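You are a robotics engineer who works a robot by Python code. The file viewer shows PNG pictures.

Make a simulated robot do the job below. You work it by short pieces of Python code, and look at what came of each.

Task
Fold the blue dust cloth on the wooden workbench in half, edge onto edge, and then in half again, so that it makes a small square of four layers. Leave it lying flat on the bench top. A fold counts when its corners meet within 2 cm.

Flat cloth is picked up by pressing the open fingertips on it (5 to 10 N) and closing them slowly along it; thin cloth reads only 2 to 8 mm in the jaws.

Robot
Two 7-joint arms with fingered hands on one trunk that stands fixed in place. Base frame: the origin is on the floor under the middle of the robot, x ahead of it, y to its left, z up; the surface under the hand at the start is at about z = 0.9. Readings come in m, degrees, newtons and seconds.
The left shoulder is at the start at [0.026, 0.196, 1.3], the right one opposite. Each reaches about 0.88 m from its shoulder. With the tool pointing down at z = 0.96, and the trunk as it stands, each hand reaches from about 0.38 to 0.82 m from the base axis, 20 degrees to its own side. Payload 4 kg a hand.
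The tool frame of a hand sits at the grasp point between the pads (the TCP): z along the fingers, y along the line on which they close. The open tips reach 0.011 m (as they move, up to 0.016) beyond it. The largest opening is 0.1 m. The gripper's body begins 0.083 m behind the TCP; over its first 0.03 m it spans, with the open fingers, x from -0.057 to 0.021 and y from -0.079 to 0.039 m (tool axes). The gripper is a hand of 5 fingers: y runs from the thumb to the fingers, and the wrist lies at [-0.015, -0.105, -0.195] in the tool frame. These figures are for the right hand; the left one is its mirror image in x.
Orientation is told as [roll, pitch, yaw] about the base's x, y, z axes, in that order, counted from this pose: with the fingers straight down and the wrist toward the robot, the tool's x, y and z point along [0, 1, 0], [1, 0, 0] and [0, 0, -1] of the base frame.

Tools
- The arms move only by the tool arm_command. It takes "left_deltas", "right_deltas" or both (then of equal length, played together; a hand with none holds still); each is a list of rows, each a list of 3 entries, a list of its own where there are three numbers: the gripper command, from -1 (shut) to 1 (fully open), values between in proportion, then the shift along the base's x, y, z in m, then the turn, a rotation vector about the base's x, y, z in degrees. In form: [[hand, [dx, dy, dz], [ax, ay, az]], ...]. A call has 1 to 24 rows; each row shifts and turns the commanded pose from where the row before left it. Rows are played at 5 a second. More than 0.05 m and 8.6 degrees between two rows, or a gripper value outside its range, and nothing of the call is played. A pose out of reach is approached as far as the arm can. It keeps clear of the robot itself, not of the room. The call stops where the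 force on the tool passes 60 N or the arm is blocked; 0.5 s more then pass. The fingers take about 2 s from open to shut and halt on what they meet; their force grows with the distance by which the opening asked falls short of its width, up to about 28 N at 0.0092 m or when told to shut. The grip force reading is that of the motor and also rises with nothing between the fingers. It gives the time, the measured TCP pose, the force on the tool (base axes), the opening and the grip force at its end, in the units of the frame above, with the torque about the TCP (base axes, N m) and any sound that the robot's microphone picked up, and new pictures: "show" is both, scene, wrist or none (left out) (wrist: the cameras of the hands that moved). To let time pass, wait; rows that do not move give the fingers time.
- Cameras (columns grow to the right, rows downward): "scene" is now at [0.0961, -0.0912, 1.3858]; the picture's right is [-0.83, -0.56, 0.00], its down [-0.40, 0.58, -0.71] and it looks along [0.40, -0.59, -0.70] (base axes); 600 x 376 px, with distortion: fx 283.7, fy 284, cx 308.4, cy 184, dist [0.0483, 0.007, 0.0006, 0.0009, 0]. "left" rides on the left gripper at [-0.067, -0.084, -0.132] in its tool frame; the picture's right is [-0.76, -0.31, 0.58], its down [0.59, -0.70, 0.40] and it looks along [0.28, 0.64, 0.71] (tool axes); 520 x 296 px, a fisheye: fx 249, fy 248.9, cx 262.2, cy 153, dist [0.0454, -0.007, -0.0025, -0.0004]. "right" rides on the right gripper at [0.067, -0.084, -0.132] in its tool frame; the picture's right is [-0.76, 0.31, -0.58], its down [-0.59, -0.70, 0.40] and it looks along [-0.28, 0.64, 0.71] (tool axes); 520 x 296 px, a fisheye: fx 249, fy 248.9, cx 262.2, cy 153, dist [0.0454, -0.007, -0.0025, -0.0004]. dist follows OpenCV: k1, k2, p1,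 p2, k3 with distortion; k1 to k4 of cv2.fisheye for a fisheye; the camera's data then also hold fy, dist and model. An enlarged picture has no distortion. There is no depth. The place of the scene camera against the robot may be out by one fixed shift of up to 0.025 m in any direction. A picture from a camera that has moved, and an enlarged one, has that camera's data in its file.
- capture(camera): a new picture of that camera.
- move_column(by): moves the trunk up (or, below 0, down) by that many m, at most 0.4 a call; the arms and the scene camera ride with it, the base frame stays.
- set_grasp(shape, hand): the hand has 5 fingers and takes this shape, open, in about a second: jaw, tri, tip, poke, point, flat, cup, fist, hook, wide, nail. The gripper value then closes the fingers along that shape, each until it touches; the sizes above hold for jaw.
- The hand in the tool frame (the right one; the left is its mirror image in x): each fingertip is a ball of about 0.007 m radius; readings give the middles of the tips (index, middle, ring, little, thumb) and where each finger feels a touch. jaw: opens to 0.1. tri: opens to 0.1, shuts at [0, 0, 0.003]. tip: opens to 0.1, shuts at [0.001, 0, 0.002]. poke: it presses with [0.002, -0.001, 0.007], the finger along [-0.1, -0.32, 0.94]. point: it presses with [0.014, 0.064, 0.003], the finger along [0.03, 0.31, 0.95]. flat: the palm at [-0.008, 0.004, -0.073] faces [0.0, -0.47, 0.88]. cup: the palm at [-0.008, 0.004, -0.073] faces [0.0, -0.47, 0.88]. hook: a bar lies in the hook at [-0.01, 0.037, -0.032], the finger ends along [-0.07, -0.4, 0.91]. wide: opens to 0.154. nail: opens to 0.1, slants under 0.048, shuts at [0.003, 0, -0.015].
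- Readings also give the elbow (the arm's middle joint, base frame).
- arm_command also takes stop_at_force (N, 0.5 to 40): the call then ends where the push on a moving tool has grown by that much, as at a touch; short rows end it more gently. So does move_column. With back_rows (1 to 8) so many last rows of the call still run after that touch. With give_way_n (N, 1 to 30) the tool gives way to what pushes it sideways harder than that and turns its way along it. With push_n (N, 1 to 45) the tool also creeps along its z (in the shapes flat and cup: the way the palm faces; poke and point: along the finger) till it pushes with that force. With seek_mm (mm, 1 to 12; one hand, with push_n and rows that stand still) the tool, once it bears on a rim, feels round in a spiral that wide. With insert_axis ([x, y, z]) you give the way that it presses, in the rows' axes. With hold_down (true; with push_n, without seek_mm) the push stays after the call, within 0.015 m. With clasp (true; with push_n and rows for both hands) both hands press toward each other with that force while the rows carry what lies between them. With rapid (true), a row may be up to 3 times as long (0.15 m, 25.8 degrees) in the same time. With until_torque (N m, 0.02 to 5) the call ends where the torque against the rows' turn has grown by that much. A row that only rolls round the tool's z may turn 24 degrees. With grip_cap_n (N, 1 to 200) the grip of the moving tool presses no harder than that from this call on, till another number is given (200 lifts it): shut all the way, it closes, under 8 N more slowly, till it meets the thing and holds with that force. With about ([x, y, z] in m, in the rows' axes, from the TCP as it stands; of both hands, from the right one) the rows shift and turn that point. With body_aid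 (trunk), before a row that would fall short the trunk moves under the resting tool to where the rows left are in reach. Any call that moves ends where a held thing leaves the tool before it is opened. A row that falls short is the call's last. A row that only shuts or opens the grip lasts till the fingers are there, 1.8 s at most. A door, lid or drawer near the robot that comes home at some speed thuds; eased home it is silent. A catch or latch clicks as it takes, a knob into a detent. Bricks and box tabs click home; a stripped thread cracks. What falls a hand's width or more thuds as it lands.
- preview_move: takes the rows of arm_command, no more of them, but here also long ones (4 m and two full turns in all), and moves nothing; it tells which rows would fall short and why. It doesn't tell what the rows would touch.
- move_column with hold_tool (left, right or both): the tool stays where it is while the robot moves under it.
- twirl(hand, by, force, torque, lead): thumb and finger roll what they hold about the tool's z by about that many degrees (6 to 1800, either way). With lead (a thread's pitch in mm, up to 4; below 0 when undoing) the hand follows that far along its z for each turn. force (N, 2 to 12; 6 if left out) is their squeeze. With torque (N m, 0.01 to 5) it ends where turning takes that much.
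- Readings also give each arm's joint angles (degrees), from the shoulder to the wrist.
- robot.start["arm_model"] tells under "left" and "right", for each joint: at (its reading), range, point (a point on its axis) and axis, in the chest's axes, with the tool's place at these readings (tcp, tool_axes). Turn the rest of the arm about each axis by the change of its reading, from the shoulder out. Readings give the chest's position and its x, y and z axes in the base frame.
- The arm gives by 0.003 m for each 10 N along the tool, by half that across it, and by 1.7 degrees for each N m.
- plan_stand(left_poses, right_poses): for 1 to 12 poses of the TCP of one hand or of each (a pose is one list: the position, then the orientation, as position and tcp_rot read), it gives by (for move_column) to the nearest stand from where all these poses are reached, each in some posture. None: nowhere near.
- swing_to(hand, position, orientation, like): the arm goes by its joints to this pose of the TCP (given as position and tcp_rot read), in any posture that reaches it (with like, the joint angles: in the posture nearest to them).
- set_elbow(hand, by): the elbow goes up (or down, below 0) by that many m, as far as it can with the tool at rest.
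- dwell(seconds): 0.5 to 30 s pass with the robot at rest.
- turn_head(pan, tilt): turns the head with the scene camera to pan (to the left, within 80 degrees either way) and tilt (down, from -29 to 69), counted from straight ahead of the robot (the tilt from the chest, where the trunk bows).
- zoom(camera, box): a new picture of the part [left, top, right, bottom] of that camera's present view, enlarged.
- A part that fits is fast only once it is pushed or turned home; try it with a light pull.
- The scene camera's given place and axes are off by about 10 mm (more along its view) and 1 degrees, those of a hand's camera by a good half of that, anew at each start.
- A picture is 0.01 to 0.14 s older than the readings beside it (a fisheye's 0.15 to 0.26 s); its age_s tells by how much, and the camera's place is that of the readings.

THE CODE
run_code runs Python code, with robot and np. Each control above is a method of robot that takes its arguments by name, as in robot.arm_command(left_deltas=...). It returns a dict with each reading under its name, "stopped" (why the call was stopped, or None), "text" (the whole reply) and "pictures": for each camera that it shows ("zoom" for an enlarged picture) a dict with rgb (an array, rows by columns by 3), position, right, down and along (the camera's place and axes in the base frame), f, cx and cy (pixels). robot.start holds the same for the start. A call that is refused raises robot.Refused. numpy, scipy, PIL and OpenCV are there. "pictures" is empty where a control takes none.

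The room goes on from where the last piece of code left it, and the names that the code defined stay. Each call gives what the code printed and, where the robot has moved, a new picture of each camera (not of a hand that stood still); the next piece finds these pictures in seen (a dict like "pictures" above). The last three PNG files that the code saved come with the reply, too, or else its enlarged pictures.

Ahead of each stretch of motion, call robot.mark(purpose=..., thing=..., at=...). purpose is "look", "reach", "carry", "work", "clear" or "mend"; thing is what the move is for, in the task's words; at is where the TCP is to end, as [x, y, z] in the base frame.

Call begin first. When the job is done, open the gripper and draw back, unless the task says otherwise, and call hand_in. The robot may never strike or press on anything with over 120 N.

Request:
begin()

```text
The code runs in /workdir/runs/start0.
time_s: 0.0
left_position: [0.615, -0.0278, 1.1708]
left_tcp_rot: [0.1, 0.0, 0.0]
left_contact_force: [0.8, 0.0, 0.2]
left_wrist_torque: [0.02, -0.01, 0.0]
left_finger_gap: 0.0999
left_grip_force: 0.1
left_shape: jaw
left_fingertips: [[-0.0059, 0.0548, 0.0007], [0.0109, 0.0574, 0.0037], [0.0279, 0.0584, 0.0], [0.0429, 0.0532, -0.0211], [0.0001, -0.0578, 0.0029]]
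left_joint angles: [69.6, 5.0, -45.5, 84.4, 25.8, -103.2, 45.9]
left_elbow: [0.3571, 0.2038, 1.1923]
right_position: [0.3008, -0.3893, 1.1257]
right_tcp_rot: [0.0, 0.0, 0.0]
right_contact_force: [0.0, 0.3, 0.6]
right_wrist_torque: [0.02, 0.02, 0.02]
right_finger_gap: 0.0999
right_grip_force: 0.0
right_shape: jaw
right_fingertips: [[0.0061, 0.0543, -0.0003], [-0.0106, 0.0573, 0.004], [-0.0286, 0.0572, 0.0004], [-0.0429, 0.0529, -0.0212], [-0.0001, -0.0581, 0.0036]]
right_joint angles: [12.5, 145.4, -46.4, 143.0, 23.3, -5.5, 101.4]
right_elbow: [-0.0062, -0.4102, 1.5697]
trunk travel left (down, up): [-0.497, 0.25]
chest position: [0.0075, -0.0007, 1.3008]
chest axes: [[0.9998, 0.0, -0.022], [0.0, 1.0, 0.0001], [0.022, -0.0001, 0.9998]]
head pan, tilt: [-55.8, 44.7]
at 0 s; pictures: scene, right, left
```

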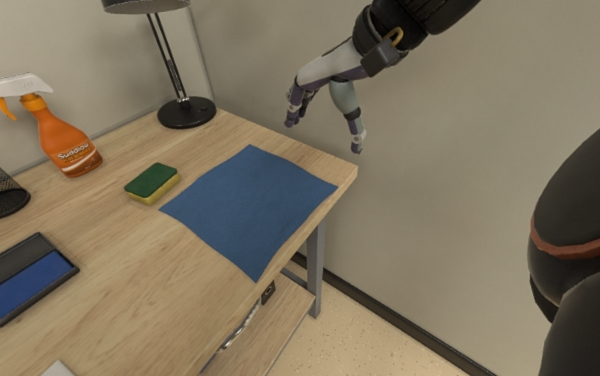

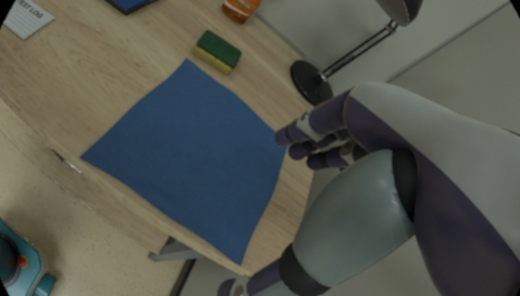

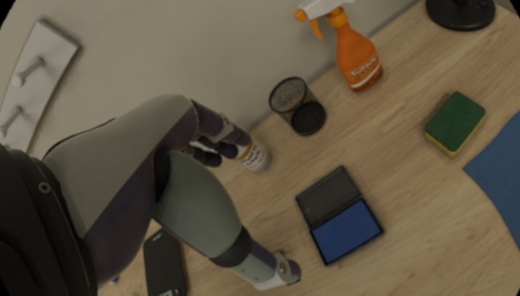

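```python
import numpy as np, cv2
from PIL import Image
S=robot.start
print(S.keys())
for k,v in S['pictures'].items():
    print(k,{a:(b if a!='rgb' else b.shape) for a,b in v.items()})
print(S['arm_model'])
z=robot.zoom(camera='scene',box=[140,120,380,300])
print({a:(b if a!='rgb' else b.shape) for a,b in z['pictures']['zoom'].items()})
z1=z['pictures']['zoom']
z=robot.zoom(camera='right',box=[60,40,320,290])
z2=z['pictures']['zoom']
print({a:(b if a!='rgb' else b.shape) for a,b in z2.items()})
```

```text
dict_keys(['stopped', 'text', 'time_s', 'left_position', 'left_tcp_rot', 'left_contact_force', 'left_wrist_torque', 'left_finger_gap', 'left_grip_force', 'left_shape', 'left_fingertips', 'left_joint angles', 'left_elbow', 'right_position', 'right_tcp_rot', 'right_contact_force', 'right_wrist_torque', 'right_finger_gap', 'right_grip_force', 'right_shape', 'right_fingertips', 'right_joint angles', 'right_elbow', 'trunk travel left (down, up)', 'chest position', 'chest axes', 'head pan, tilt', 'pictures', 'arm_model'])
scene {'position': array([ 0.0961, -0.0912,  1.3858]), 'right': array([-8.270e-01, -5.622e-01,  2.000e-04]), 'down': array([-0.3956,  0.5816, -0.7108]), 'along': array([ 0.3995, -0.5879, -0.7034]), 'f': 283.7, 'cx': 308.4, 'cy': 184.0, 'fy': 284.0, 'dist': array([0.0483, 0.007 , 0.0006, 0.0009, 0.    ]), 'model': 'radial', 'age_s': 0.037, 'rgb': (376, 600, 3)}
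right {'position': array([ 0.2157, -0.323 ,  1.2572]), 'right': array([ 0.3069, -0.7573,  0.5766]), 'down': array([-0.7025, -0.5889, -0.3996]), 'along': array([ 0.6421, -0.2824, -0.7127]), 'f': 249.0, 'cx': 262.2, 'cy': 153.0, 'fy': 248.9, 'dist': array([ 0.0454, -0.007 , -0.0025, -0.0004]), 'model': 'fisheye', 'age_s': 0.206, 'rgb': (296, 520, 3)}
left {'position': array([ 0.5316, -0.0946,  1.3022]), 'right': array([-0.3061, -0.7568, -0.5774]), 'down': array([-0.7038,  0.5884, -0.3981]), 'along': array([ 0.6412,  0.2845, -0.7127]), 'f': 249.0, 'cx': 262.2, 'cy': 153.0, 'fy': 248.9, 'dist': array([ 0.0454, -0.007 , -0.0025, -0.0004]), 'model': 'fisheye', 'age_s': 0.203, 'rgb': (296, 520, 3)}
{'left': {'at': [69.62, 4.99, -45.52, 84.44, 25.78, -103.17, 45.88], 'range': [[-66.0, 170.0], [-23.0, 147.0], [-147.0, 147.0], [2.0, 144.0], [-164.0, 164.0], [-115.0, 115.0], [-172.0, 172.0]], 'point': [[0.0195, 0.1254, 0.0003], [0.0195, 0.1963, 0.0003], [0.1157, 0.2053, -0.0354], [0.3493, 0.2046, -0.0994], [0.4163, 0.1385, -0.051], [0.5005, -0.0121, 0.0779], [0.5346, -0.0121, 0.0348]], 'axis': [[0.0, -1.0, 0.0001], [0.348, 0.0001, 0.9375], [-0.934, -0.087, 0.3466], [-0.1911, -0.6981, -0.69], [-0.3911, 0.6989, -0.5988], [-0.5637, -0.6962, -0.4445], [-0.6193, 0.0001, 0.7852]], 'slides': [False, False, False, False, False, False, False], 'tcp': [0.61, -0.0271, -0.1146], 'tool_axes': [[0.0, 1.0, -0.0001], [0.9998, 0.0, 0.0221], [0.0221, -0.0001, -0.9998]]}, 'right': {'at': [12.54, 145.44, -46.44, 143.04, 23.34, -5.53, 101.37], 'range': [[-66.0, 170.0], [-23.0, 147.0], [-147.0, 147.0], [2.0, 144.0], [-164.0, 164.0], [-115.0, 115.0], [-172.0, 172.0]], 'point': [[0.0195, -0.1251, 0.0003], [0.0195, -0.196, 0.0003], [0.0011, -0.2544, 0.0831], [-0.0187, -0.4088, 0.2686], [0.0575, -0.4241, 0.1967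], [0.187, -0.4038, 0.0258], [0.221, -0.4038, -0.0174]], 'axis': [[0.0, -1.0, 0.0001], [-0.9761, 0.0, -0.2174], [-0.179, -0.5671, 0.8039], [0.6223, 0.5676, 0.539], [0.6012, 0.0944, -0.7935], [0.77, 0.1971, 0.6068], [0.619, -0.0001, -0.7854]], 'slides': [False, False, False, False, False, False, False], 'tcp': [0.2964, -0.3888, -0.1668], 'tool_axes': [[0.0001, 1.0, -0.0001], [0.9998, -0.0001, 0.0217], [0.0217, -0.0001, -0.9998]]}}
{'position': array([ 0.0961, -0.0912,  1.3858]), 'right': array([-8.270e-01, -5.622e-01,  2.000e-04]), 'down': array([-0.3956,  0.5816, -0.7108]), 'along': array([ 0.3995, -0.5879, -0.7034]), 'f': 598.5, 'cx': 399.6, 'cy': 134.4, 'age_s': 0.037, 'rgb': (377, 600, 3)}
{'position': array([ 0.2157, -0.323 ,  1.2572]), 'right': array([ 0.3069, -0.7573,  0.5766]), 'down': array([-0.7025, -0.5889, -0.3996]), 'along': array([ 0.6421, -0.2824, -0.7127]), 'f': 367.3, 'cx': 424.5, 'cy': 229.3, 'age_s': 0.206, 'rgb': (520, 520, 3)}
at 0 s; pictures: 002_zoom.png, 003_zoom.png
```

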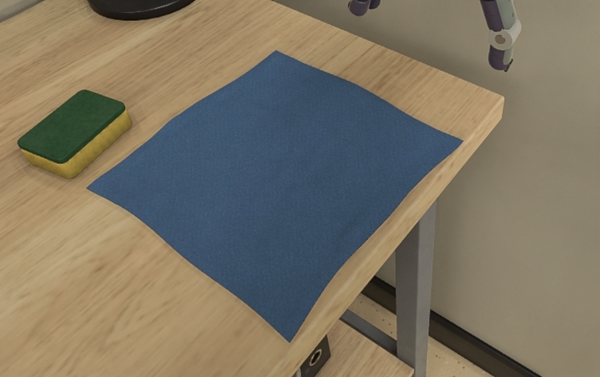

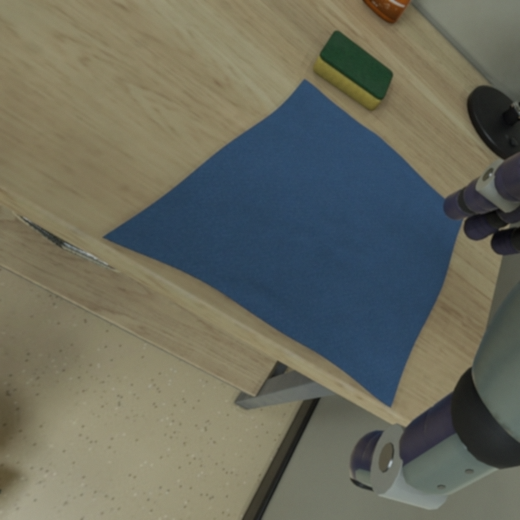

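```python
def ray(p,u,v):
    if 'model' in p and p['model']=='fisheye':
        K=np.array([[p['f'],0,p['cx']],[0,p['fy'],p['cy']],[0,0,1]])
        q=cv2.fisheye.undistortPoints(np.array([[[u,v]]],float),K,np.array(p['dist'],float))[0,0]
    elif 'model' in p:
        K=np.array([[p['f'],0,p['cx']],[0,p['fy'],p['cy']],[0,0,1]])
        q=cv2.undistortPoints(np.array([[[u,v]]],float),K,np.array(p['dist'],float))[0,0]
    else:
        q=[(u-p['cx'])/p['f'],(v-p['cy'])/p['f']]
    d=q[0]*np.array(p['right'])+q[1]*np.array(p['down'])+np.array(p['along'])
    return np.array(p['position']),d/np.linalg.norm(d)
def onz(p,u,v,z):
    o,d=ray(p,u,v); return o+d*(z-o[2])/d[2]
def tri(*rs):
    A=np.zeros((3,3));b=np.zeros(3)
    for o,d in rs:
        M=np.eye(3)-np.outer(d,d);A+=M;b+=M@o
    x=np.linalg.solve(A,b)
    return x,[float(np.linalg.norm((np.eye(3)-np.outer(d,d))@(x-o))) for o,d in rs]
def proj(p,X):
    X=np.atleast_2d(X)-p['position']
    c=np.stack([X@p['right'],X@p['down'],X@p['along']],1)
    if 'model' in p:
        K=np.array([[p['f'],0,p['cx']],[0,p['fy'],p['cy']],[0,0,1]])
        if p['model']=='fisheye':
            return cv2.fisheye.projectPoints(c.reshape(-1,1,3),np.zeros(3),np.zeros(3),K,np.array(p['dist'],float))[0].reshape(-1,2)
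        return cv2.projectPoints(c.reshape(-1,1,3),np.zeros(3),np.zeros(3),K,np.array(p['dist'],float))[0].reshape(-1,2)
    return np.stack([c[:,0]/c[:,2]*p['f']+p['cx'],c[:,1]/c[:,2]*p['f']+p['cy']],1)
np.set_printoptions(precision=4,suppress=True)
for n,a,b in [('A',(87,188),(305,79)),('B',(276,50),(462,218)),('C',(463,142),(391,406)),('D',(290,343),(103,237))]:
    print(n,tri(ray(z1,*a),ray(z2,*b)), onz(z1,*a,0.9),onz(z2,*b,0.9))
L=S['pictures']['left']
print('A left',onz(L,463,168,0.9), tri(ray(z1,87,188),ray(z2,305,79),ray(L,463,168)))
print('bench corner',onz(z1,504,97,.9),onz(z1,300,338,.9))
def topdown(p,z=0.9,x0=0.15,x1=0.75,y0=-0.75,y1=-0.15,res=0.001):
    xs=np.arange(x1,x0,-res);ys=np.arange(y1,y0,-res)
    X,Y=np.meshgrid(xs,ys,indexing='ij')
    P=np.stack([X.ravel(),Y.ravel(),np.full(X.size,z)],1)
    uv=proj(p,P).reshape(X.shape+(2,)).astype(np.float32)
    im=cv2.remap(np.ascontiguousarray(p['rgb']),uv[...,0],uv[...,1],cv2.INTER_LINEAR)
    im=im.copy()
    for x in np.arange(np.ceil(x0*20)/20,x1,0.05):
        r=int(round((x1-x)/res)); 
        if r<im.shape[0]:
            im[r,::4]=255; cv2.putText(im,'%.2f'%x,(2,r-2),0,0.35,(255,255,0),1)
    for y in np.arange(np.ceil(y0*20)/20,y1,0.05):
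        c=int(round((y1-y)/res))
        if c<im.shape[1]:
            im[::4,c]=255; cv2.putText(im,'%.2f'%y,(c+2,10),0,0.35,(255,255,0),1)
    return im
Image.fromarray(np.hstack([topdown(S['pictures']['scene']),topdown(S['pictures']['right'])])).save('td.png')
```

```text
A (array([ 0.5687, -0.2345,  0.9371]), [0.0049450824227708, 0.004945082422770779]) [ 0.6002 -0.2446  0.9   ] [ 0.618  -0.2236  0.9   ]
B (array([ 0.536 , -0.4804,  0.9618]), [0.00015099171748735577, 0.00015099171748728663]) [ 0.6003 -0.5372  0.9   ] [ 0.6027 -0.5132  0.9   ]
C (array([ 0.299 , -0.4922,  0.9365]), [0.009621636906688673, 0.009621636906688678]) [ 0.3054 -0.5277  0.9   ] [ 0.3187 -0.5083  0.9   ]
D (array([ 0.3041, -0.2264,  0.9269]), [0.008176002793993926, 0.008176002793994106]) [ 0.3071 -0.2353  0.9   ] [ 0.3202 -0.2157  0.9   ]
A left [ 0.617  -0.2258  0.9   ] (array([ 0.6117, -0.2322,  0.8996]), [0.01586788655368608, 0.00887590340745157, 0.008222936352211377])
bench corner [ 0.3025 -0.6237  0.9   ] [ 0.303  -0.2436  0.9   ]
at 0 s; pictures: td.png
```

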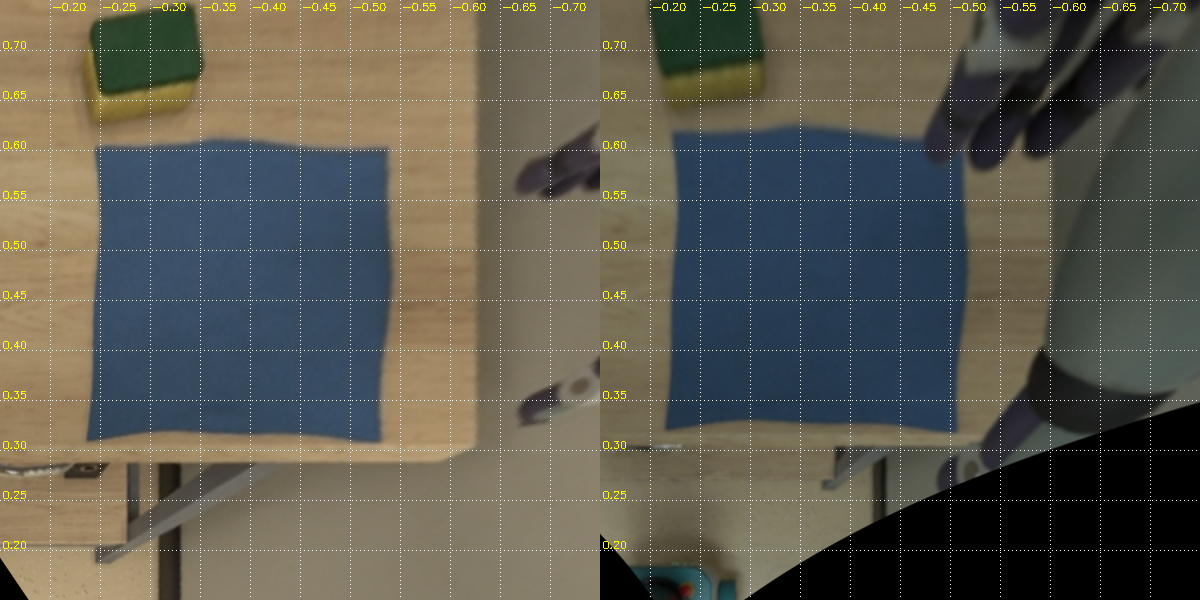

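```python
sc=S['pictures']['scene']
print('wall foot',onz(sc,330,284,0),onz(sc,470,374,0))
a=robot.zoom(camera='scene',box=[235,200,335,290])['pictures']['zoom']
b=robot.zoom(camera='scene',box=[150,135,270,225])['pictures']['zoom']
c=robot.zoom(camera='scene',box=[260,140,370,230])['pictures']['zoom']
Image.fromarray(np.hstack([a['rgb'],]) ).save('a.png')
Image.fromarray(np.vstack([b['rgb'][:, :min(b['rgb'].shape[1],c['rgb'].shape[1])],c['rgb'][:, :min(b['rgb'].shape[1],c['rgb'].shape[1])]])).save('b.png')
Image.fromarray(np.hstack([topdown(S['pictures'][k],x0=0.1,x1=1.0,y0=-0.75,y1=0.3,res=0.002) for k in ['scene','left','right']])).save('td.png')
```

```text
wall foot [ 0.3854 -0.7128  0.    ] [-0.2711 -0.7141  0.    ]
at 0 s; pictures: a.png, b.png, td.png
```

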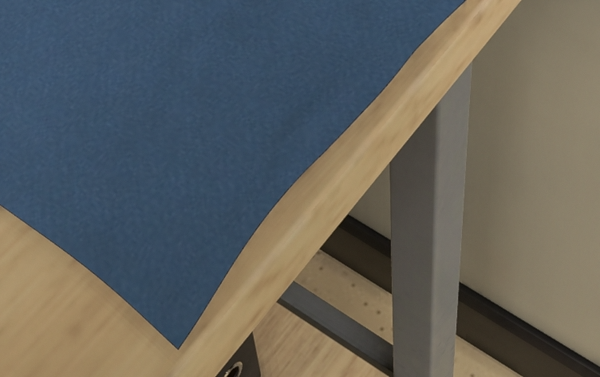

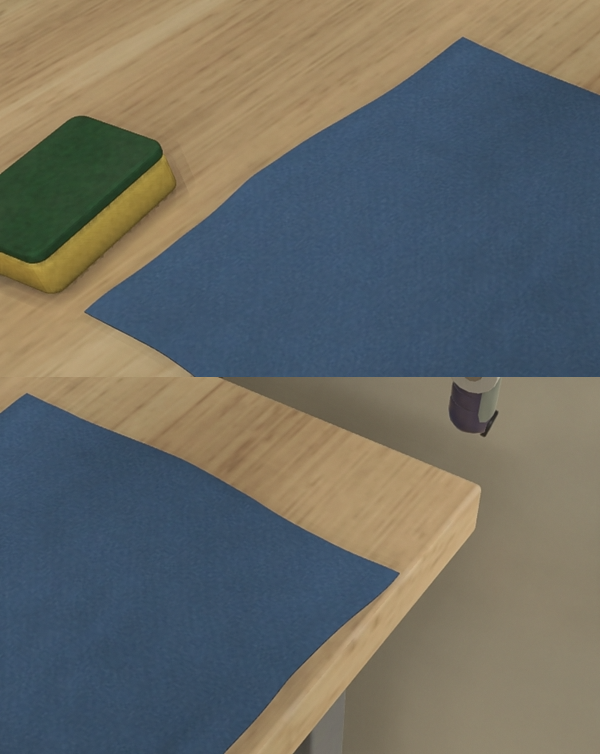

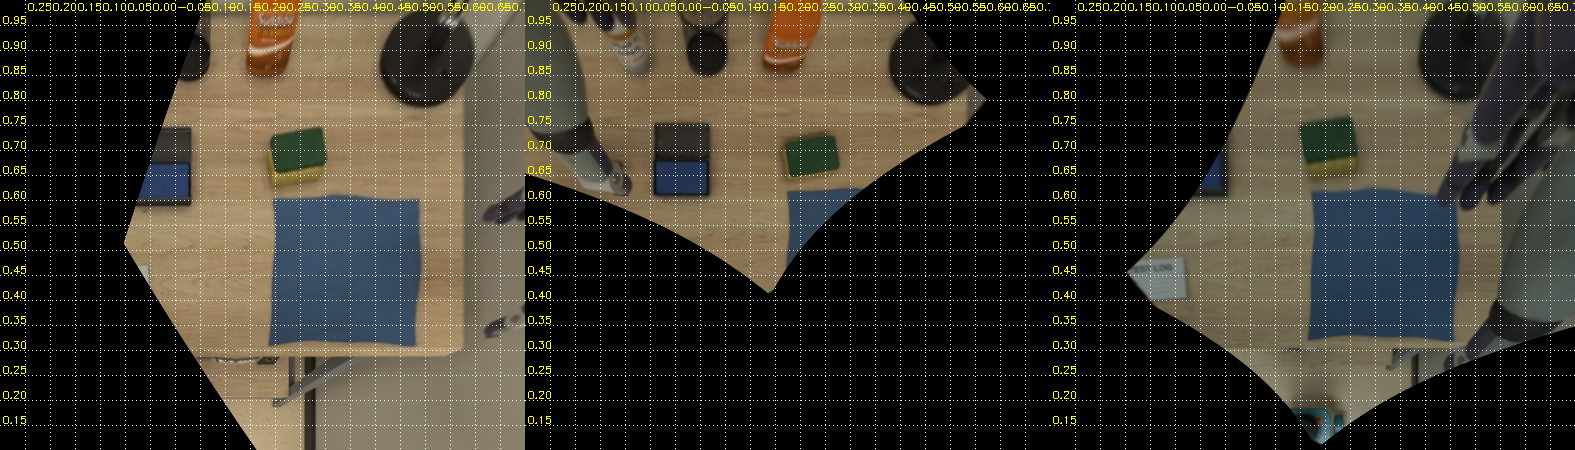

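```python
from scipy.spatial.transform import Rotation as R
R0=np.array([[0,1,0],[1,0,0],[0,0,-1]],float).T
def rot(rpy): return R.from_euler('xyz',rpy,degrees=True).as_matrix()@R0
for name,l,r in [
 ('near',[[0.34,-0.235,0.91,0,0,0]],[[0.34,-0.495,0.91,0,0,0]]),
 ('far',[[0.60,-0.235,0.91,0,0,0]],[[0.60,-0.495,0.91,0,0,0]]),
 ('both',[[0.34,-0.235,0.91,0,0,0],[0.60,-0.235,0.91,0,0,0],[0.47,-0.235,1.04,0,0,0]],[[0.34,-0.495,0.91,0,0,0],[0.60,-0.495,0.91,0,0,0],[0.47,-0.495,1.04,0,0,0]]),
 ('far p30',[[0.60,-0.235,0.91,0,30,0]],[[0.60,-0.495,0.91,0,30,0]]),
 ('far p45',[[0.60,-0.235,0.91,0,45,0]],[[0.60,-0.495,0.91,0,45,0]]),
 ('near yaw90',[[0.34,-0.235,0.91,0,0,-90]],[[0.34,-0.495,0.91,0,0,90]]),
 ('far yaw90',[[0.60,-0.235,0.91,0,0,-90]],[[0.60,-0.495,0.91,0,0,90]]),
 ('L at C',[[0.34,-0.495,0.91,0,0,-90]],None),
 ('L at C yaw-45',[[0.34,-0.495,0.91,0,0,-45]],None),
 ('L at mid right',[[0.48,-0.495,0.91,0,0,-90]],None),
 ]:
    try:
        kw={'left_poses':l}
        if r: kw['right_poses']=r
        o=robot.plan_stand(**kw); print(name,o['text'])
    except Exception as e: print(name,'ERR',e)
```

```text
near by: 0.0
far by: -0.3
both by: -0.2
far p30 by: None
far p45 by: None
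near yaw90 by: -0.1
far yaw90 by: None
L at C by: None
L at C yaw-45 by: None
L at mid right by: None
at 0 s; pictures: scene
```

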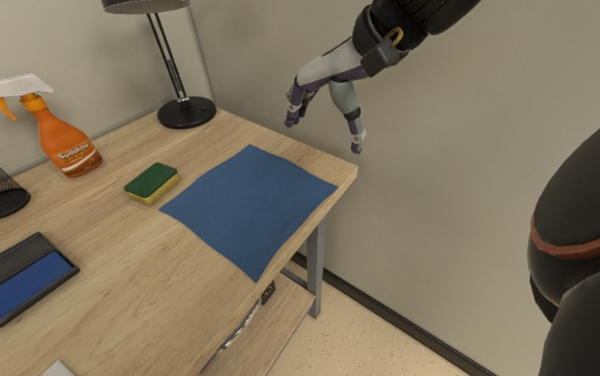

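```python
def bluemask(rgb):
    f=rgb.astype(float); return (f[...,2]-f[...,0])/(f.sum(2)+1)
import scipy.ndimage as ndi
# outline of the near edge from sharp enlargements
pts=[]
for box in ([245,225,305,285],[280,180,340,240],[155,190,215,250],[205,230,265,290],[155,160,215,220],[200,135,260,195],[240,135,300,195]):
    p=robot.zoom(camera='scene',box=box)['pictures']['zoom']
    m=ndi.gaussian_filter(bluemask(p['rgb']),1.0)
    cs,_=cv2.findContours((m>0.03).astype(np.uint8),cv2.RETR_EXTERNAL,cv2.CHAIN_APPROX_NONE)
    c=max(cs,key=len)[:,0,:]
    H,W=m.shape
    c=c[(c[:,0]>2)&(c[:,1]>2)&(c[:,0]<W-3)&(c[:,1]<H-3)]
    pts+= [onz(p,u,v,0.9) for u,v in c]
pts=np.array(pts)
im=np.full((900,1300,3),255,np.uint8)
def plot(sel,a,b,row,mid):
    for q in pts[sel]:
        cv2.circle(im,(int(50+(q[a]-pts[sel][:,a].min())*4000),int(row-(q[b]-mid)*14000)),1,(0,0,0),-1)
plot(pts[:,0]<0.325,1,0,150,0.312)
plot((pts[:,0]>0.592),1,0,450,0.605)
plot((pts[:,1]>-0.255),0,1,750,-0.245)
Image.fromarray(im).save('o.png')
rp=S['pictures']['right']
print('shade',tri(ray(sc,146,4),ray(rp,398,8)))
print('sponge near bottom corners',onz(z2,314,71,.9),onz(z2,372,110,.9),onz(L,452,157,.9),onz(z1,70,179,.9),onz(z1,132,126,.9))
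print('bench front edge', [onz(z2,*q,.9) for q in [(0,189),(410,423)]])
```

```text
shade (array([ 0.7242, -0.4571,  1.2383]), [0.006927813272134888, 0.006927813272134678])
sponge near bottom corners [ 0.6422 -0.2233  0.9   ] [ 0.6594 -0.3138  0.9   ] [ 0.6423 -0.2238  0.9   ] [ 0.6262 -0.2421  0.9   ] [ 0.6389 -0.3327  0.9   ]
bench front edge [array([ 0.3132, -0.1471,  0.9   ]), array([ 0.3137, -0.5356,  0.9   ])]
at 0 s; pictures: o.png
```

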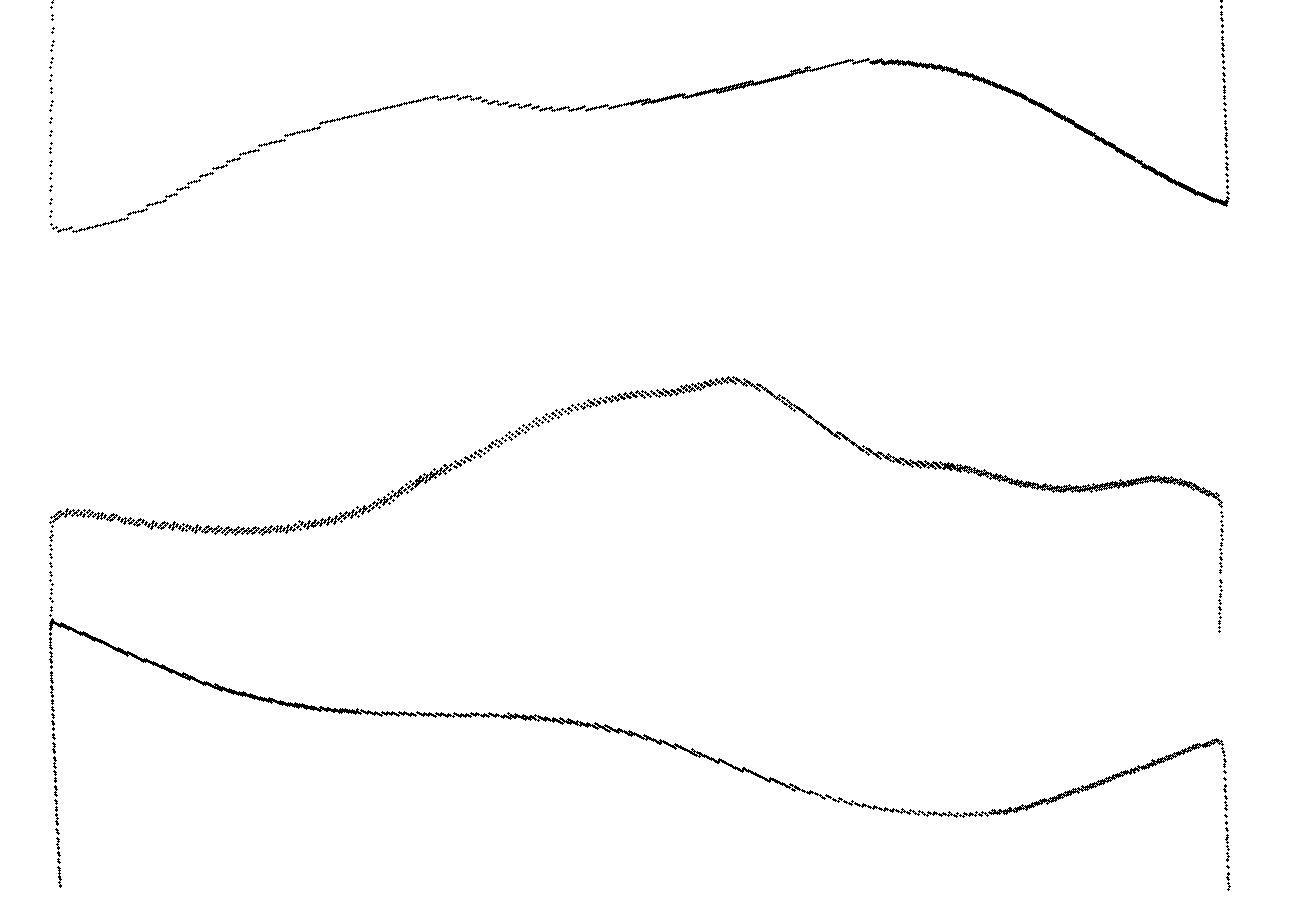

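```python
def pv(**kw):
    try:
        o=robot.preview_move(**kw); print(o['text'])
    except Exception as e: print('ERR',e)
lp=np.array(S['left_position']);rp_=np.array(S['right_position'])
pv(left_deltas=[[0,list(np.array([0.585,-0.25,0.91])-lp),[0,0,0]]],right_deltas=[[0,list(np.array([0.585,-0.49,0.91])-rp_),[0,0,0]]])
for x in (0.56,0.57,0.58,0.59,0.60):
  for yaw in (0,-15,-30):
    print(x,yaw,robot.plan_stand(left_poses=[[x,-0.25,0.905,0,0,yaw]])['text'])
for p in (0,-15,-30,-45):
  for yaw in (0,-20):
    print('near',p,yaw,robot.plan_stand(left_poses=[[0.585,-0.25,0.905,0,0,0],[0.37,-0.25,0.92,0,p,yaw]])['text'],robot.plan_stand(right_poses=[[0.585,-0.49,0.905,0,0,0],[0.37,-0.49,0.92,0,p,-yaw]])['text'])
```

```text
left hand would fall short: row 1 (row 1: joint 2 at its end (1 is at the shoulder); short by 0.012 m and 0.0 degrees; the last pose is in reach with the trunk moved by -0.15 m; with body_aid the robot looks for a place from which the rows are in reach)
left fingertips at the last pose, as now bent (base frame): [[0.639, -0.255, 0.911], [0.641, -0.238, 0.907], [0.642, -0.221, 0.911], [0.637, -0.206, 0.932], [0.526, -0.249, 0.908]]
right fingertips at the last pose, as now bent (base frame): [[0.639, -0.484, 0.911], [0.641, -0.501, 0.907], [0.641, -0.518, 0.911], [0.637, -0.533, 0.932], [0.526, -0.49, 0.908]]
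0.56 0 by: -0.3
0.56 -15 by: -0.3
0.56 -30 by: -0.3
0.57 0 by: -0.3
0.57 -15 by: -0.3
0.57 -30 by: -0.3
0.58 0 by: -0.3
0.58 -15 by: -0.3
0.58 -30 by: -0.3
0.59 0 by: -0.3
0.59 -15 by: -0.3
0.59 -30 by: -0.3
0.6 0 by: -0.3
0.6 -15 by: -0.3
0.6 -30 by: -0.3
near 0 0 by: -0.3 by: -0.2
near 0 -20 by: -0.3 by: -0.2
near -15 0 by: -0.3 by: -0.2
near -15 -20 by: -0.3 by: -0.2
near -30 0 by: -0.1 by: -0.2
near -30 -20 by: -0.3 by: -0.2
near -45 0 by: -0.2 by: -0.2
near -45 -20 by: -0.2 by: -0.2
at 0 s; pictures: scene
```

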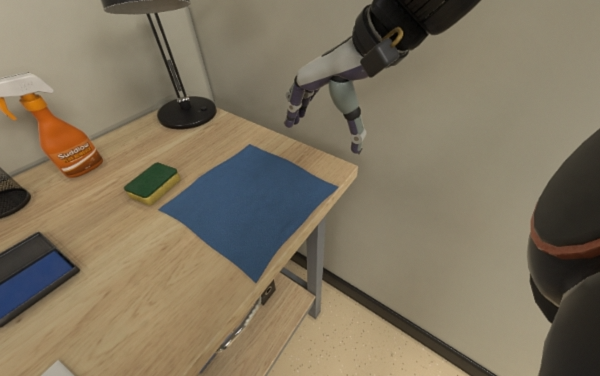

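```python
st=S
def gv(o): return float(np.clip(o/0.05-1,-1,1))
G={'left':1.0,'right':1.0}
def pose(h): return np.array(st[h+'_position'],float),R.from_euler('xyz',st[h+'_tcp_rot'],degrees=True)
def E(rpy): return R.from_euler('xyz',rpy,degrees=True)
def rows_from(h,seq,p0=None,r0=None):
    p,r=pose(h)
    if p0 is not None: p=np.array(p0,float)
    if r0 is not None: r=r0
    out=[]
    for g,q,s in seq:
        q=np.array(q,float)
        out.append([float(g),[float(v) for v in q-p],[float(v) for v in (s*r.inv()).as_rotvec(degrees=True)]])
        p,r=q,s
    return out
def ease(n):
    t=np.arange(1,n+1)/n; return 0.5*t+0.5*(0.5-0.5*np.cos(np.pi*t))
def line(h,q,rpy,g,n,via=None):
    p,r=pose(h); q=np.array(q,float); s=E(rpy); w=(s*r.inv()).as_rotvec(); g0=G[h]
    seq=[]
    for t in ease(n):
        x=p+(q-p)*t if via is None else (1-t)**2*p+2*t*(1-t)*np.array(via)+t*t*q
        seq.append((g0+(g-g0)*t,x,R.from_rotvec(w*t)*r))
    return rows_from(h,seq)
def show(o,hands=('left','right')):
    print('t',o['time_s'],'stopped',o['stopped'])
    for h in hands:
        print(h,o[h+'_position'],o[h+'_tcp_rot'],'F',o[h+'_contact_force'],'gap',o[h+'_finger_gap'],'grip',o[h+'_grip_force'],'q',o[h+'_joint angles'],'elb',o[h+'_elbow'])
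def cmd(l=None,r=None,**kw):
    global st
    if l is not None: kw['left_deltas']=l
    if r is not None: kw['right_deltas']=r
    o=robot.arm_command(**kw); st=o
    if l is not None: G['left']=l[-1][0]
    if r is not None: G['right']=r[-1][0]
    show(o,[h for h,x in (('left',l),('right',r)) if x is not None]); return o
l=line('left',[0.565,-0.19,1.15],[0,0,0],gv(0.048),7)
r=line('right',[0.52,-0.47,1.15],[0,0,0],gv(0.048),7)
pv(left_deltas=l,right_deltas=r)
```

```text
every row is in reach
left fingertips at the last pose, as now bent (base frame): [[0.619, -0.195, 1.151], [0.621, -0.178, 1.147], [0.622, -0.161, 1.151], [0.617, -0.146, 1.172], [0.506, -0.189, 1.148]]
right fingertips at the last pose, as now bent (base frame): [[0.574, -0.464, 1.151], [0.576, -0.481, 1.147], [0.576, -0.498, 1.151], [0.572, -0.513, 1.172], [0.461, -0.47, 1.148]]
at 0 s; pictures: scene
```

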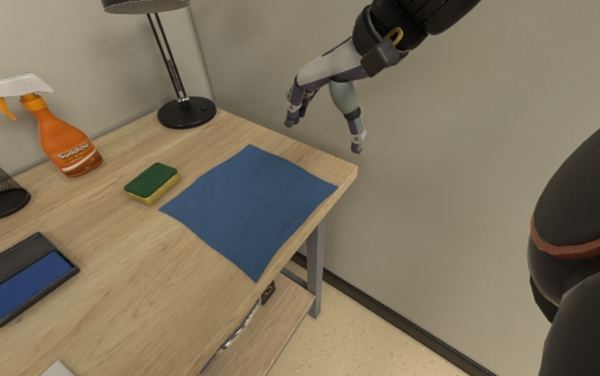

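```python
robot.mark(purpose='reach',thing='far corners of the blue dust cloth',at=[0.58,-0.483,0.91])
l=line('left',[0.565,-0.195,1.15],[0,0,0],gv(0.048),7)
r=line('right',[0.52,-0.47,1.126],[0,0,0],gv(0.048),7)
o=cmd(l,r,show='both'); P1=o['pictures']
st=robot.move_column(by=-0.16); show(st); print(st['text'])
```

```text
t 2.0 stopped None
left [0.5643, -0.1931, 1.1487] [0.1, 0.0, 0.0] F [-0.6, 0.0, -0.4] gap 0.05 grip 0.1 q [85.7, -8.5, -74.4, 70.6, 43.1, -93.2, 71.7] elb [0.362, 0.1185, 1.2761]
right [0.5205, -0.4715, 1.1273] [0.0, 0.1, 0.0] F [0.1, -0.1, 0.3] gap 0.049 grip 0.0 q [-28.9, 146.9, -21.3, 96.2, 31.6, 15.2, 111.4] elb [0.1923, -0.3943, 1.53]
t 4.6 stopped None
left [0.5648, -0.1952, 0.991] [0.1, 0.1, 0.0] F [0.4, -0.3, 0.0] gap 0.0483 grip 0.1 q [73.2, -15.9, -52.6, 75.6, 16.0, -106.1, 57.2] elb [0.3527, 0.0801, 1.0322]
right [0.5191, -0.4706, 0.9673] [0.0, 0.0, 0.0] F [0.9, -0.1, 0.6] gap 0.0481 grip 0.0 q [-20.6, 146.7, -24.0, 101.3, 35.3, 13.5, 105.8] elb [0.1961, -0.3961, 1.3776]
time_s: 4.6
left_position: [0.5648, -0.1952, 0.991]
left_tcp_rot: [0.1, 0.1, 0.0]
left_contact_force: [0.4, -0.3, 0.0]
left_wrist_torque: [0.01, 0.02, 0.03]
left_finger_gap: 0.0483
left_grip_force: 0.1
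left_shape: jaw
left_fingertips: [[-0.006, 0.0315, 0.0036], [0.0107, 0.0316, 0.0035], [0.0272, 0.0316, 0.0009], [0.0427, 0.0326, -0.0128], [0.0003, -0.032, 0.0025]]
left_joint angles: [73.2, -15.9, -52.6, 75.6, 16.0, -106.1, 57.2]
left_elbow: [0.3527, 0.0801, 1.0322]
right_position: [0.5191, -0.4706, 0.9673]
right_tcp_rot: [0.0, 0.0, 0.0]
right_contact_force: [0.9, -0.1, 0.6]
right_wrist_torque: [-0.01, 0.01, -0.01]
right_finger_gap: 0.0481
right_grip_force: 0.0
right_shape: jaw
right_fingertips: [[0.0055, 0.0312, 0.0044], [-0.0106, 0.0311, 0.0043], [-0.0269, 0.0319, 0.0014], [-0.0432, 0.0334, -0.0124], [0.0, -0.032, 0.0033]]
right_joint angles: [-20.6, 146.7, -24.0, 101.3, 35.3, 13.5, 105.8]
right_elbow: [0.1961, -0.3961, 1.3776]
trunk travel left (down, up): [-0.337, 0.41]
chest position: [0.0291, -0.0005, 1.1391]
chest axes: [[0.9954, 0.0, -0.0953], [0.0, 1.0, 0.0003], [0.0953, -0.0003, 0.9954]]
head pan, tilt: [-55.8, 44.7]
at 5 s; pictures: scene, right, left
```

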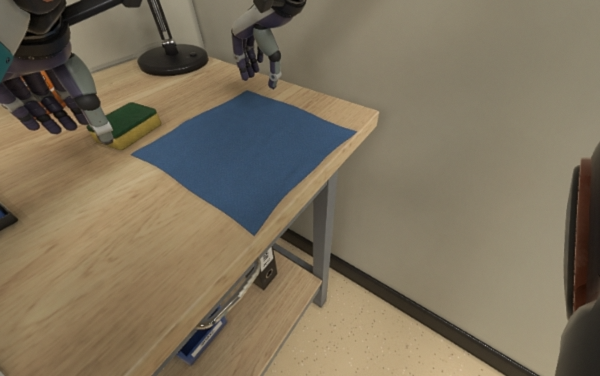

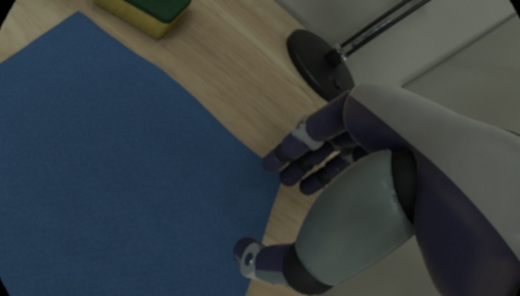

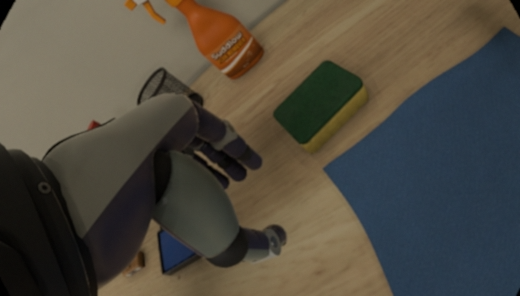

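```python
P2=dict(seen)
def corners_img(p,box=None):
    q=robot.zoom(camera=p,box=box)['pictures']['zoom']; return q
za=corners_img('left',[240,100,400,260]); zb=corners_img('right',[220,120,340,290]); zs=corners_img('scene',[110,60,390,250])
for k in ('scene','left','right'): print(k,P2[k]['position'])
print('A',tri(ray(P2['left'],323,168),ray(P2['right'],79,11),ray(z2,305,79),ray(L,463,168)))
print('A on .9',onz(P2['left'],323,168,.9),onz(P2['right'],79,11,.9),onz(P2['scene'],131,154,.9))
print('B on .9',onz(P2['left'],505,28,.9),onz(P2['scene'],248,90,.9))
ims=[topdown(P2[k],x0=0.28,x1=0.72,y0=-0.6,y1=-0.15) for k in ('scene','left','right')]
Image.fromarray(np.hstack(ims)).save('td.png')
Image.fromarray(za['rgb']).save('a.png');Image.fromarray(zs['rgb']).save('b.png')
```

```text
scene [ 0.1223 -0.0914  1.2235]
left [ 0.4817 -0.2623  1.121 ]
right [ 0.4348 -0.4039  1.0987]
A (array([ 0.6111, -0.2251,  0.9056]), [0.005676881451875078, 0.0057621809388469026, 0.00040961492252338487, 0.004846283424628328])
A on .9 [ 0.6125 -0.2299  0.9   ] [ 0.6128 -0.215   0.9   ] [ 0.6096 -0.2471  0.9   ]
B on .9 [ 0.6059 -0.4992  0.9   ] [ 0.6074 -0.546   0.9   ]
at 5 s; pictures: td.png, a.png, b.png
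```

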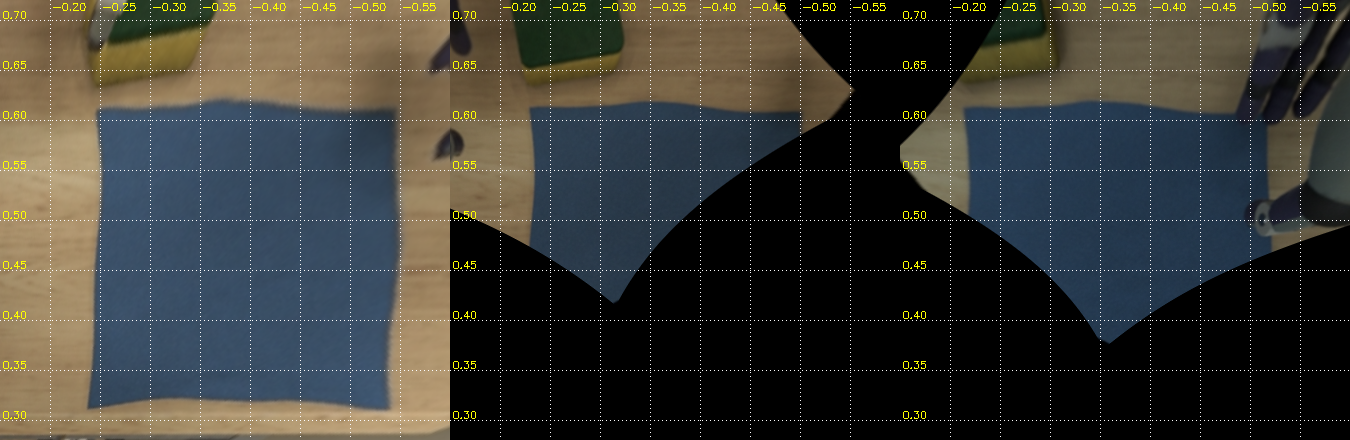

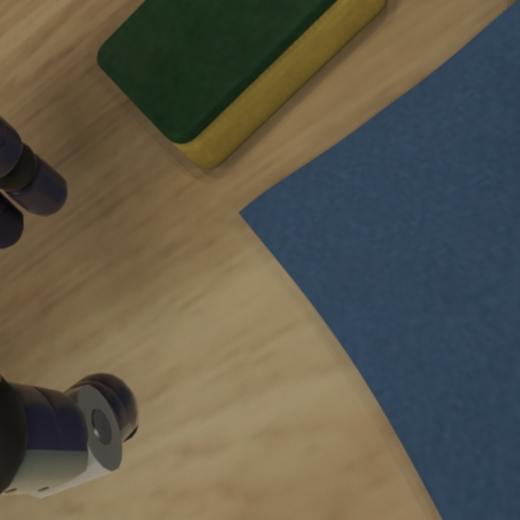

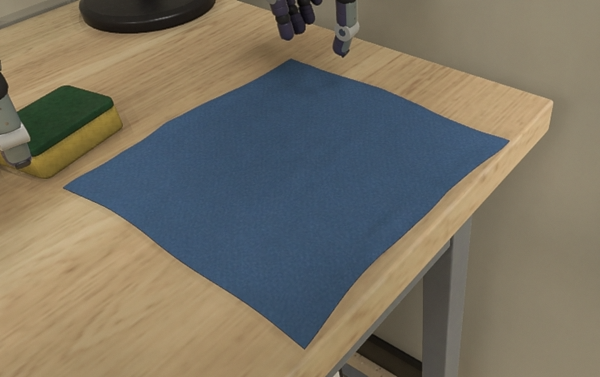

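```python
l=line('left',[0.574,-0.256,0.928],[0,0,0],gv(0.048),6,via=[0.572,-0.25,0.98])
r=line('right',[0.568,-0.482,0.928],[0,0,0],gv(0.048),6,via=[0.562,-0.481,0.962])
t=robot.preview_move(left_deltas=l+[[l[-1][0],[0,0,-0.022],[0,0,0]]],right_deltas=r+[[l[-1][0],[0,0,-0.022],[0,0,0]]])['text']; print(t)
if 'every row is in reach' in t:
    o=cmd(l,r)
    za=robot.zoom(camera='left',box=[200,90,380,270])['pictures']['zoom']
    zb=robot.zoom(camera='right',box=[140,90,320,270])['pictures']['zoom']
    zs=robot.zoom(camera='scene',box=[110,50,310,190])['pictures']['zoom']
```

```text
every row is in reach
left fingertips at the last pose, as now bent (base frame): [[0.605, -0.261, 0.902], [0.605, -0.244, 0.902], [0.605, -0.228, 0.905], [0.606, -0.213, 0.919], [0.542, -0.255, 0.903]]
right fingertips at the last pose, as now bent (base frame): [[0.599, -0.475, 0.902], [0.599, -0.492, 0.902], [0.6, -0.508, 0.905], [0.601, -0.524, 0.919], [0.536, -0.481, 0.903]]
t 6.4 stopped None
left [0.5735, -0.2563, 0.9282] [0.1, 0.0, 0.0] F [-0.2, 0.8, -0.5] gap 0.0483 grip 0.0 q [82.3, -19.7, -73.0, 58.5, 32.4, -89.6, 70.7] elb [0.3542, 0.0546, 1.075]
right [0.5682, -0.4817, 0.9265] [0.0, 0.1, 0.0] F [-1.0, 0.1, 0.2] gap 0.0481 grip 0.1 q [-32.8, 143.2, -15.6, 89.5, 28.0, 14.0, 113.7] elb [0.2404, -0.408, 1.33]
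at 6 s; pictures: scene, right, left, 068_zoom.png, 069_zoom.png, 070_zoom.png
```

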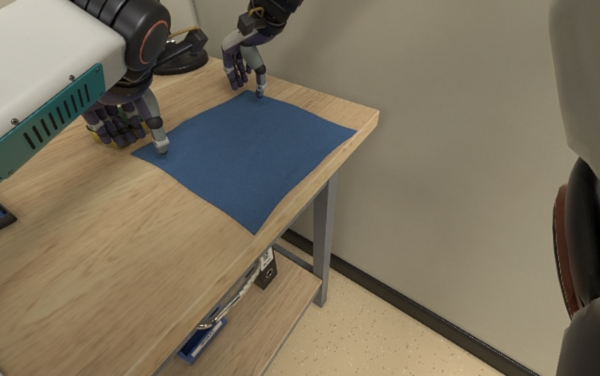

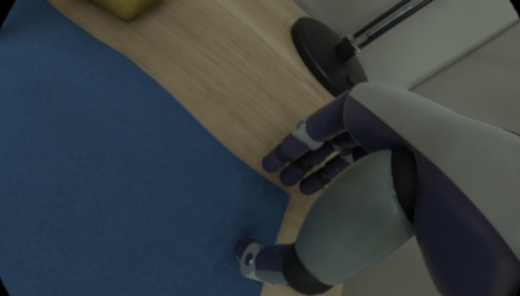

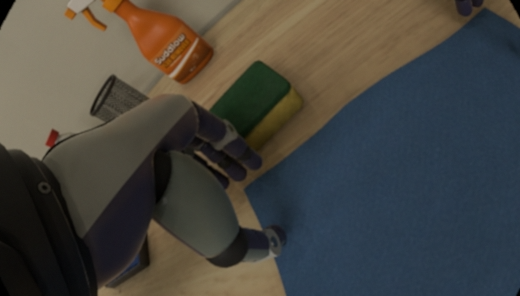

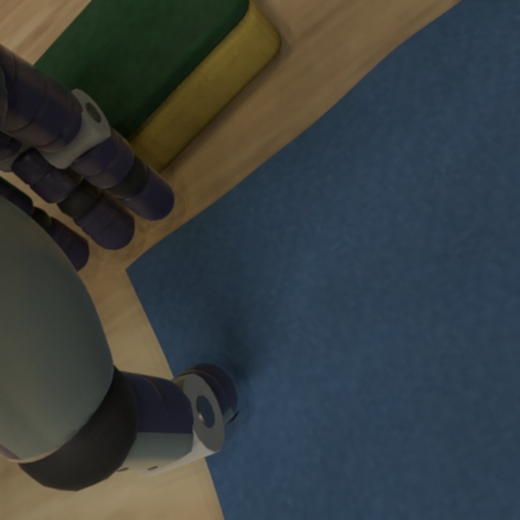

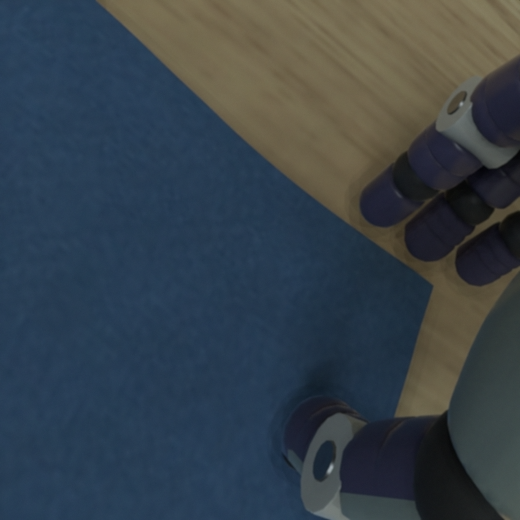

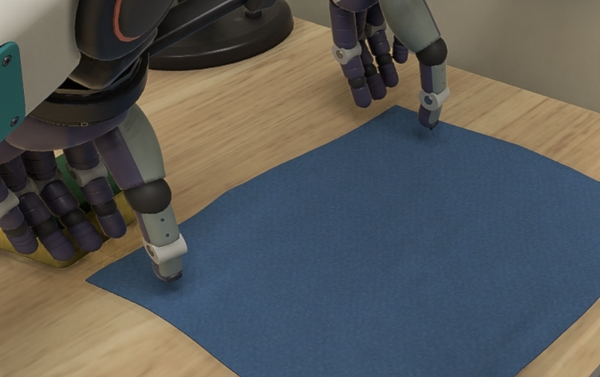

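```python
def tips(h,s=None):
    s=s or st
    p=np.array(s[h+'_position']);M=rot(s[h+'_tcp_rot'])
    return p+np.array(s[h+'_fingertips'])@M.T
def mark_img(p,X,rad=0.007,col=(255,0,0),im=None):
    im=p['rgb'].copy() if im is None else im
    for x,(u,v) in zip(np.atleast_2d(X),proj(p,X)):
        d=(x-p['position'])@p['along']
        if d>0 and abs(u)<5000 and abs(v)<5000: cv2.circle(im,(int(round(u)),int(round(v))),max(1,int(rad/d*p['f'])),col,1)
    return im
H3=dict(st); Z3=(za,zb,zs)
Image.fromarray(np.hstack([mark_img(za,tips('left')),mark_img(zb,tips('right'))])).save('a.png')
Image.fromarray(mark_img(zs,np.vstack([tips('left'),tips('right')]))).save('b.png')
print(proj(za,tips('left')),proj(zb,tips('right')),proj(zs,np.vstack([tips('left'),tips('right')])))
for z in (0.9,0.905): print(z,onz(za,125,269,z),onz(zb,433,286,z),onz(za,190,220,z),onz(zb,360,232,z))
```

```text
[[158.2354 201.8318]
 [116.0028 233.581 ]
 [ 70.7156 261.223 ]
 [  0.8055 273.2711]
 [215.3267 418.0312]] [[369.9316 206.2914]
 [409.7612 236.7758]
 [455.0127 261.2574]
 [525.6229 273.1774]
 [310.371  415.2223]] [[ 96.5445 239.0502]
 [ 72.395  251.6334]
 [ 45.7816 261.4213]
 [  9.4386 255.5866]
 [147.1272 277.1006]
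 [342.8528 115.2448]
 [357.1246 107.461 ]
 [369.7834  96.3546]
 [379.3779  72.7756]
 [405.1977 132.6963]]
0.9 [ 0.6114 -0.2303  0.9   ] [ 0.6066 -0.5198  0.9   ] [ 0.6116 -0.2593  0.9   ] [ 0.6064 -0.4862  0.9   ]
0.905 [ 0.6075 -0.2332  0.905 ] [ 0.6027 -0.5165  0.905 ] [ 0.6077 -0.2613  0.905 ] [ 0.6026 -0.484   0.905 ]
at 6 s; pictures: a.png, b.png
```

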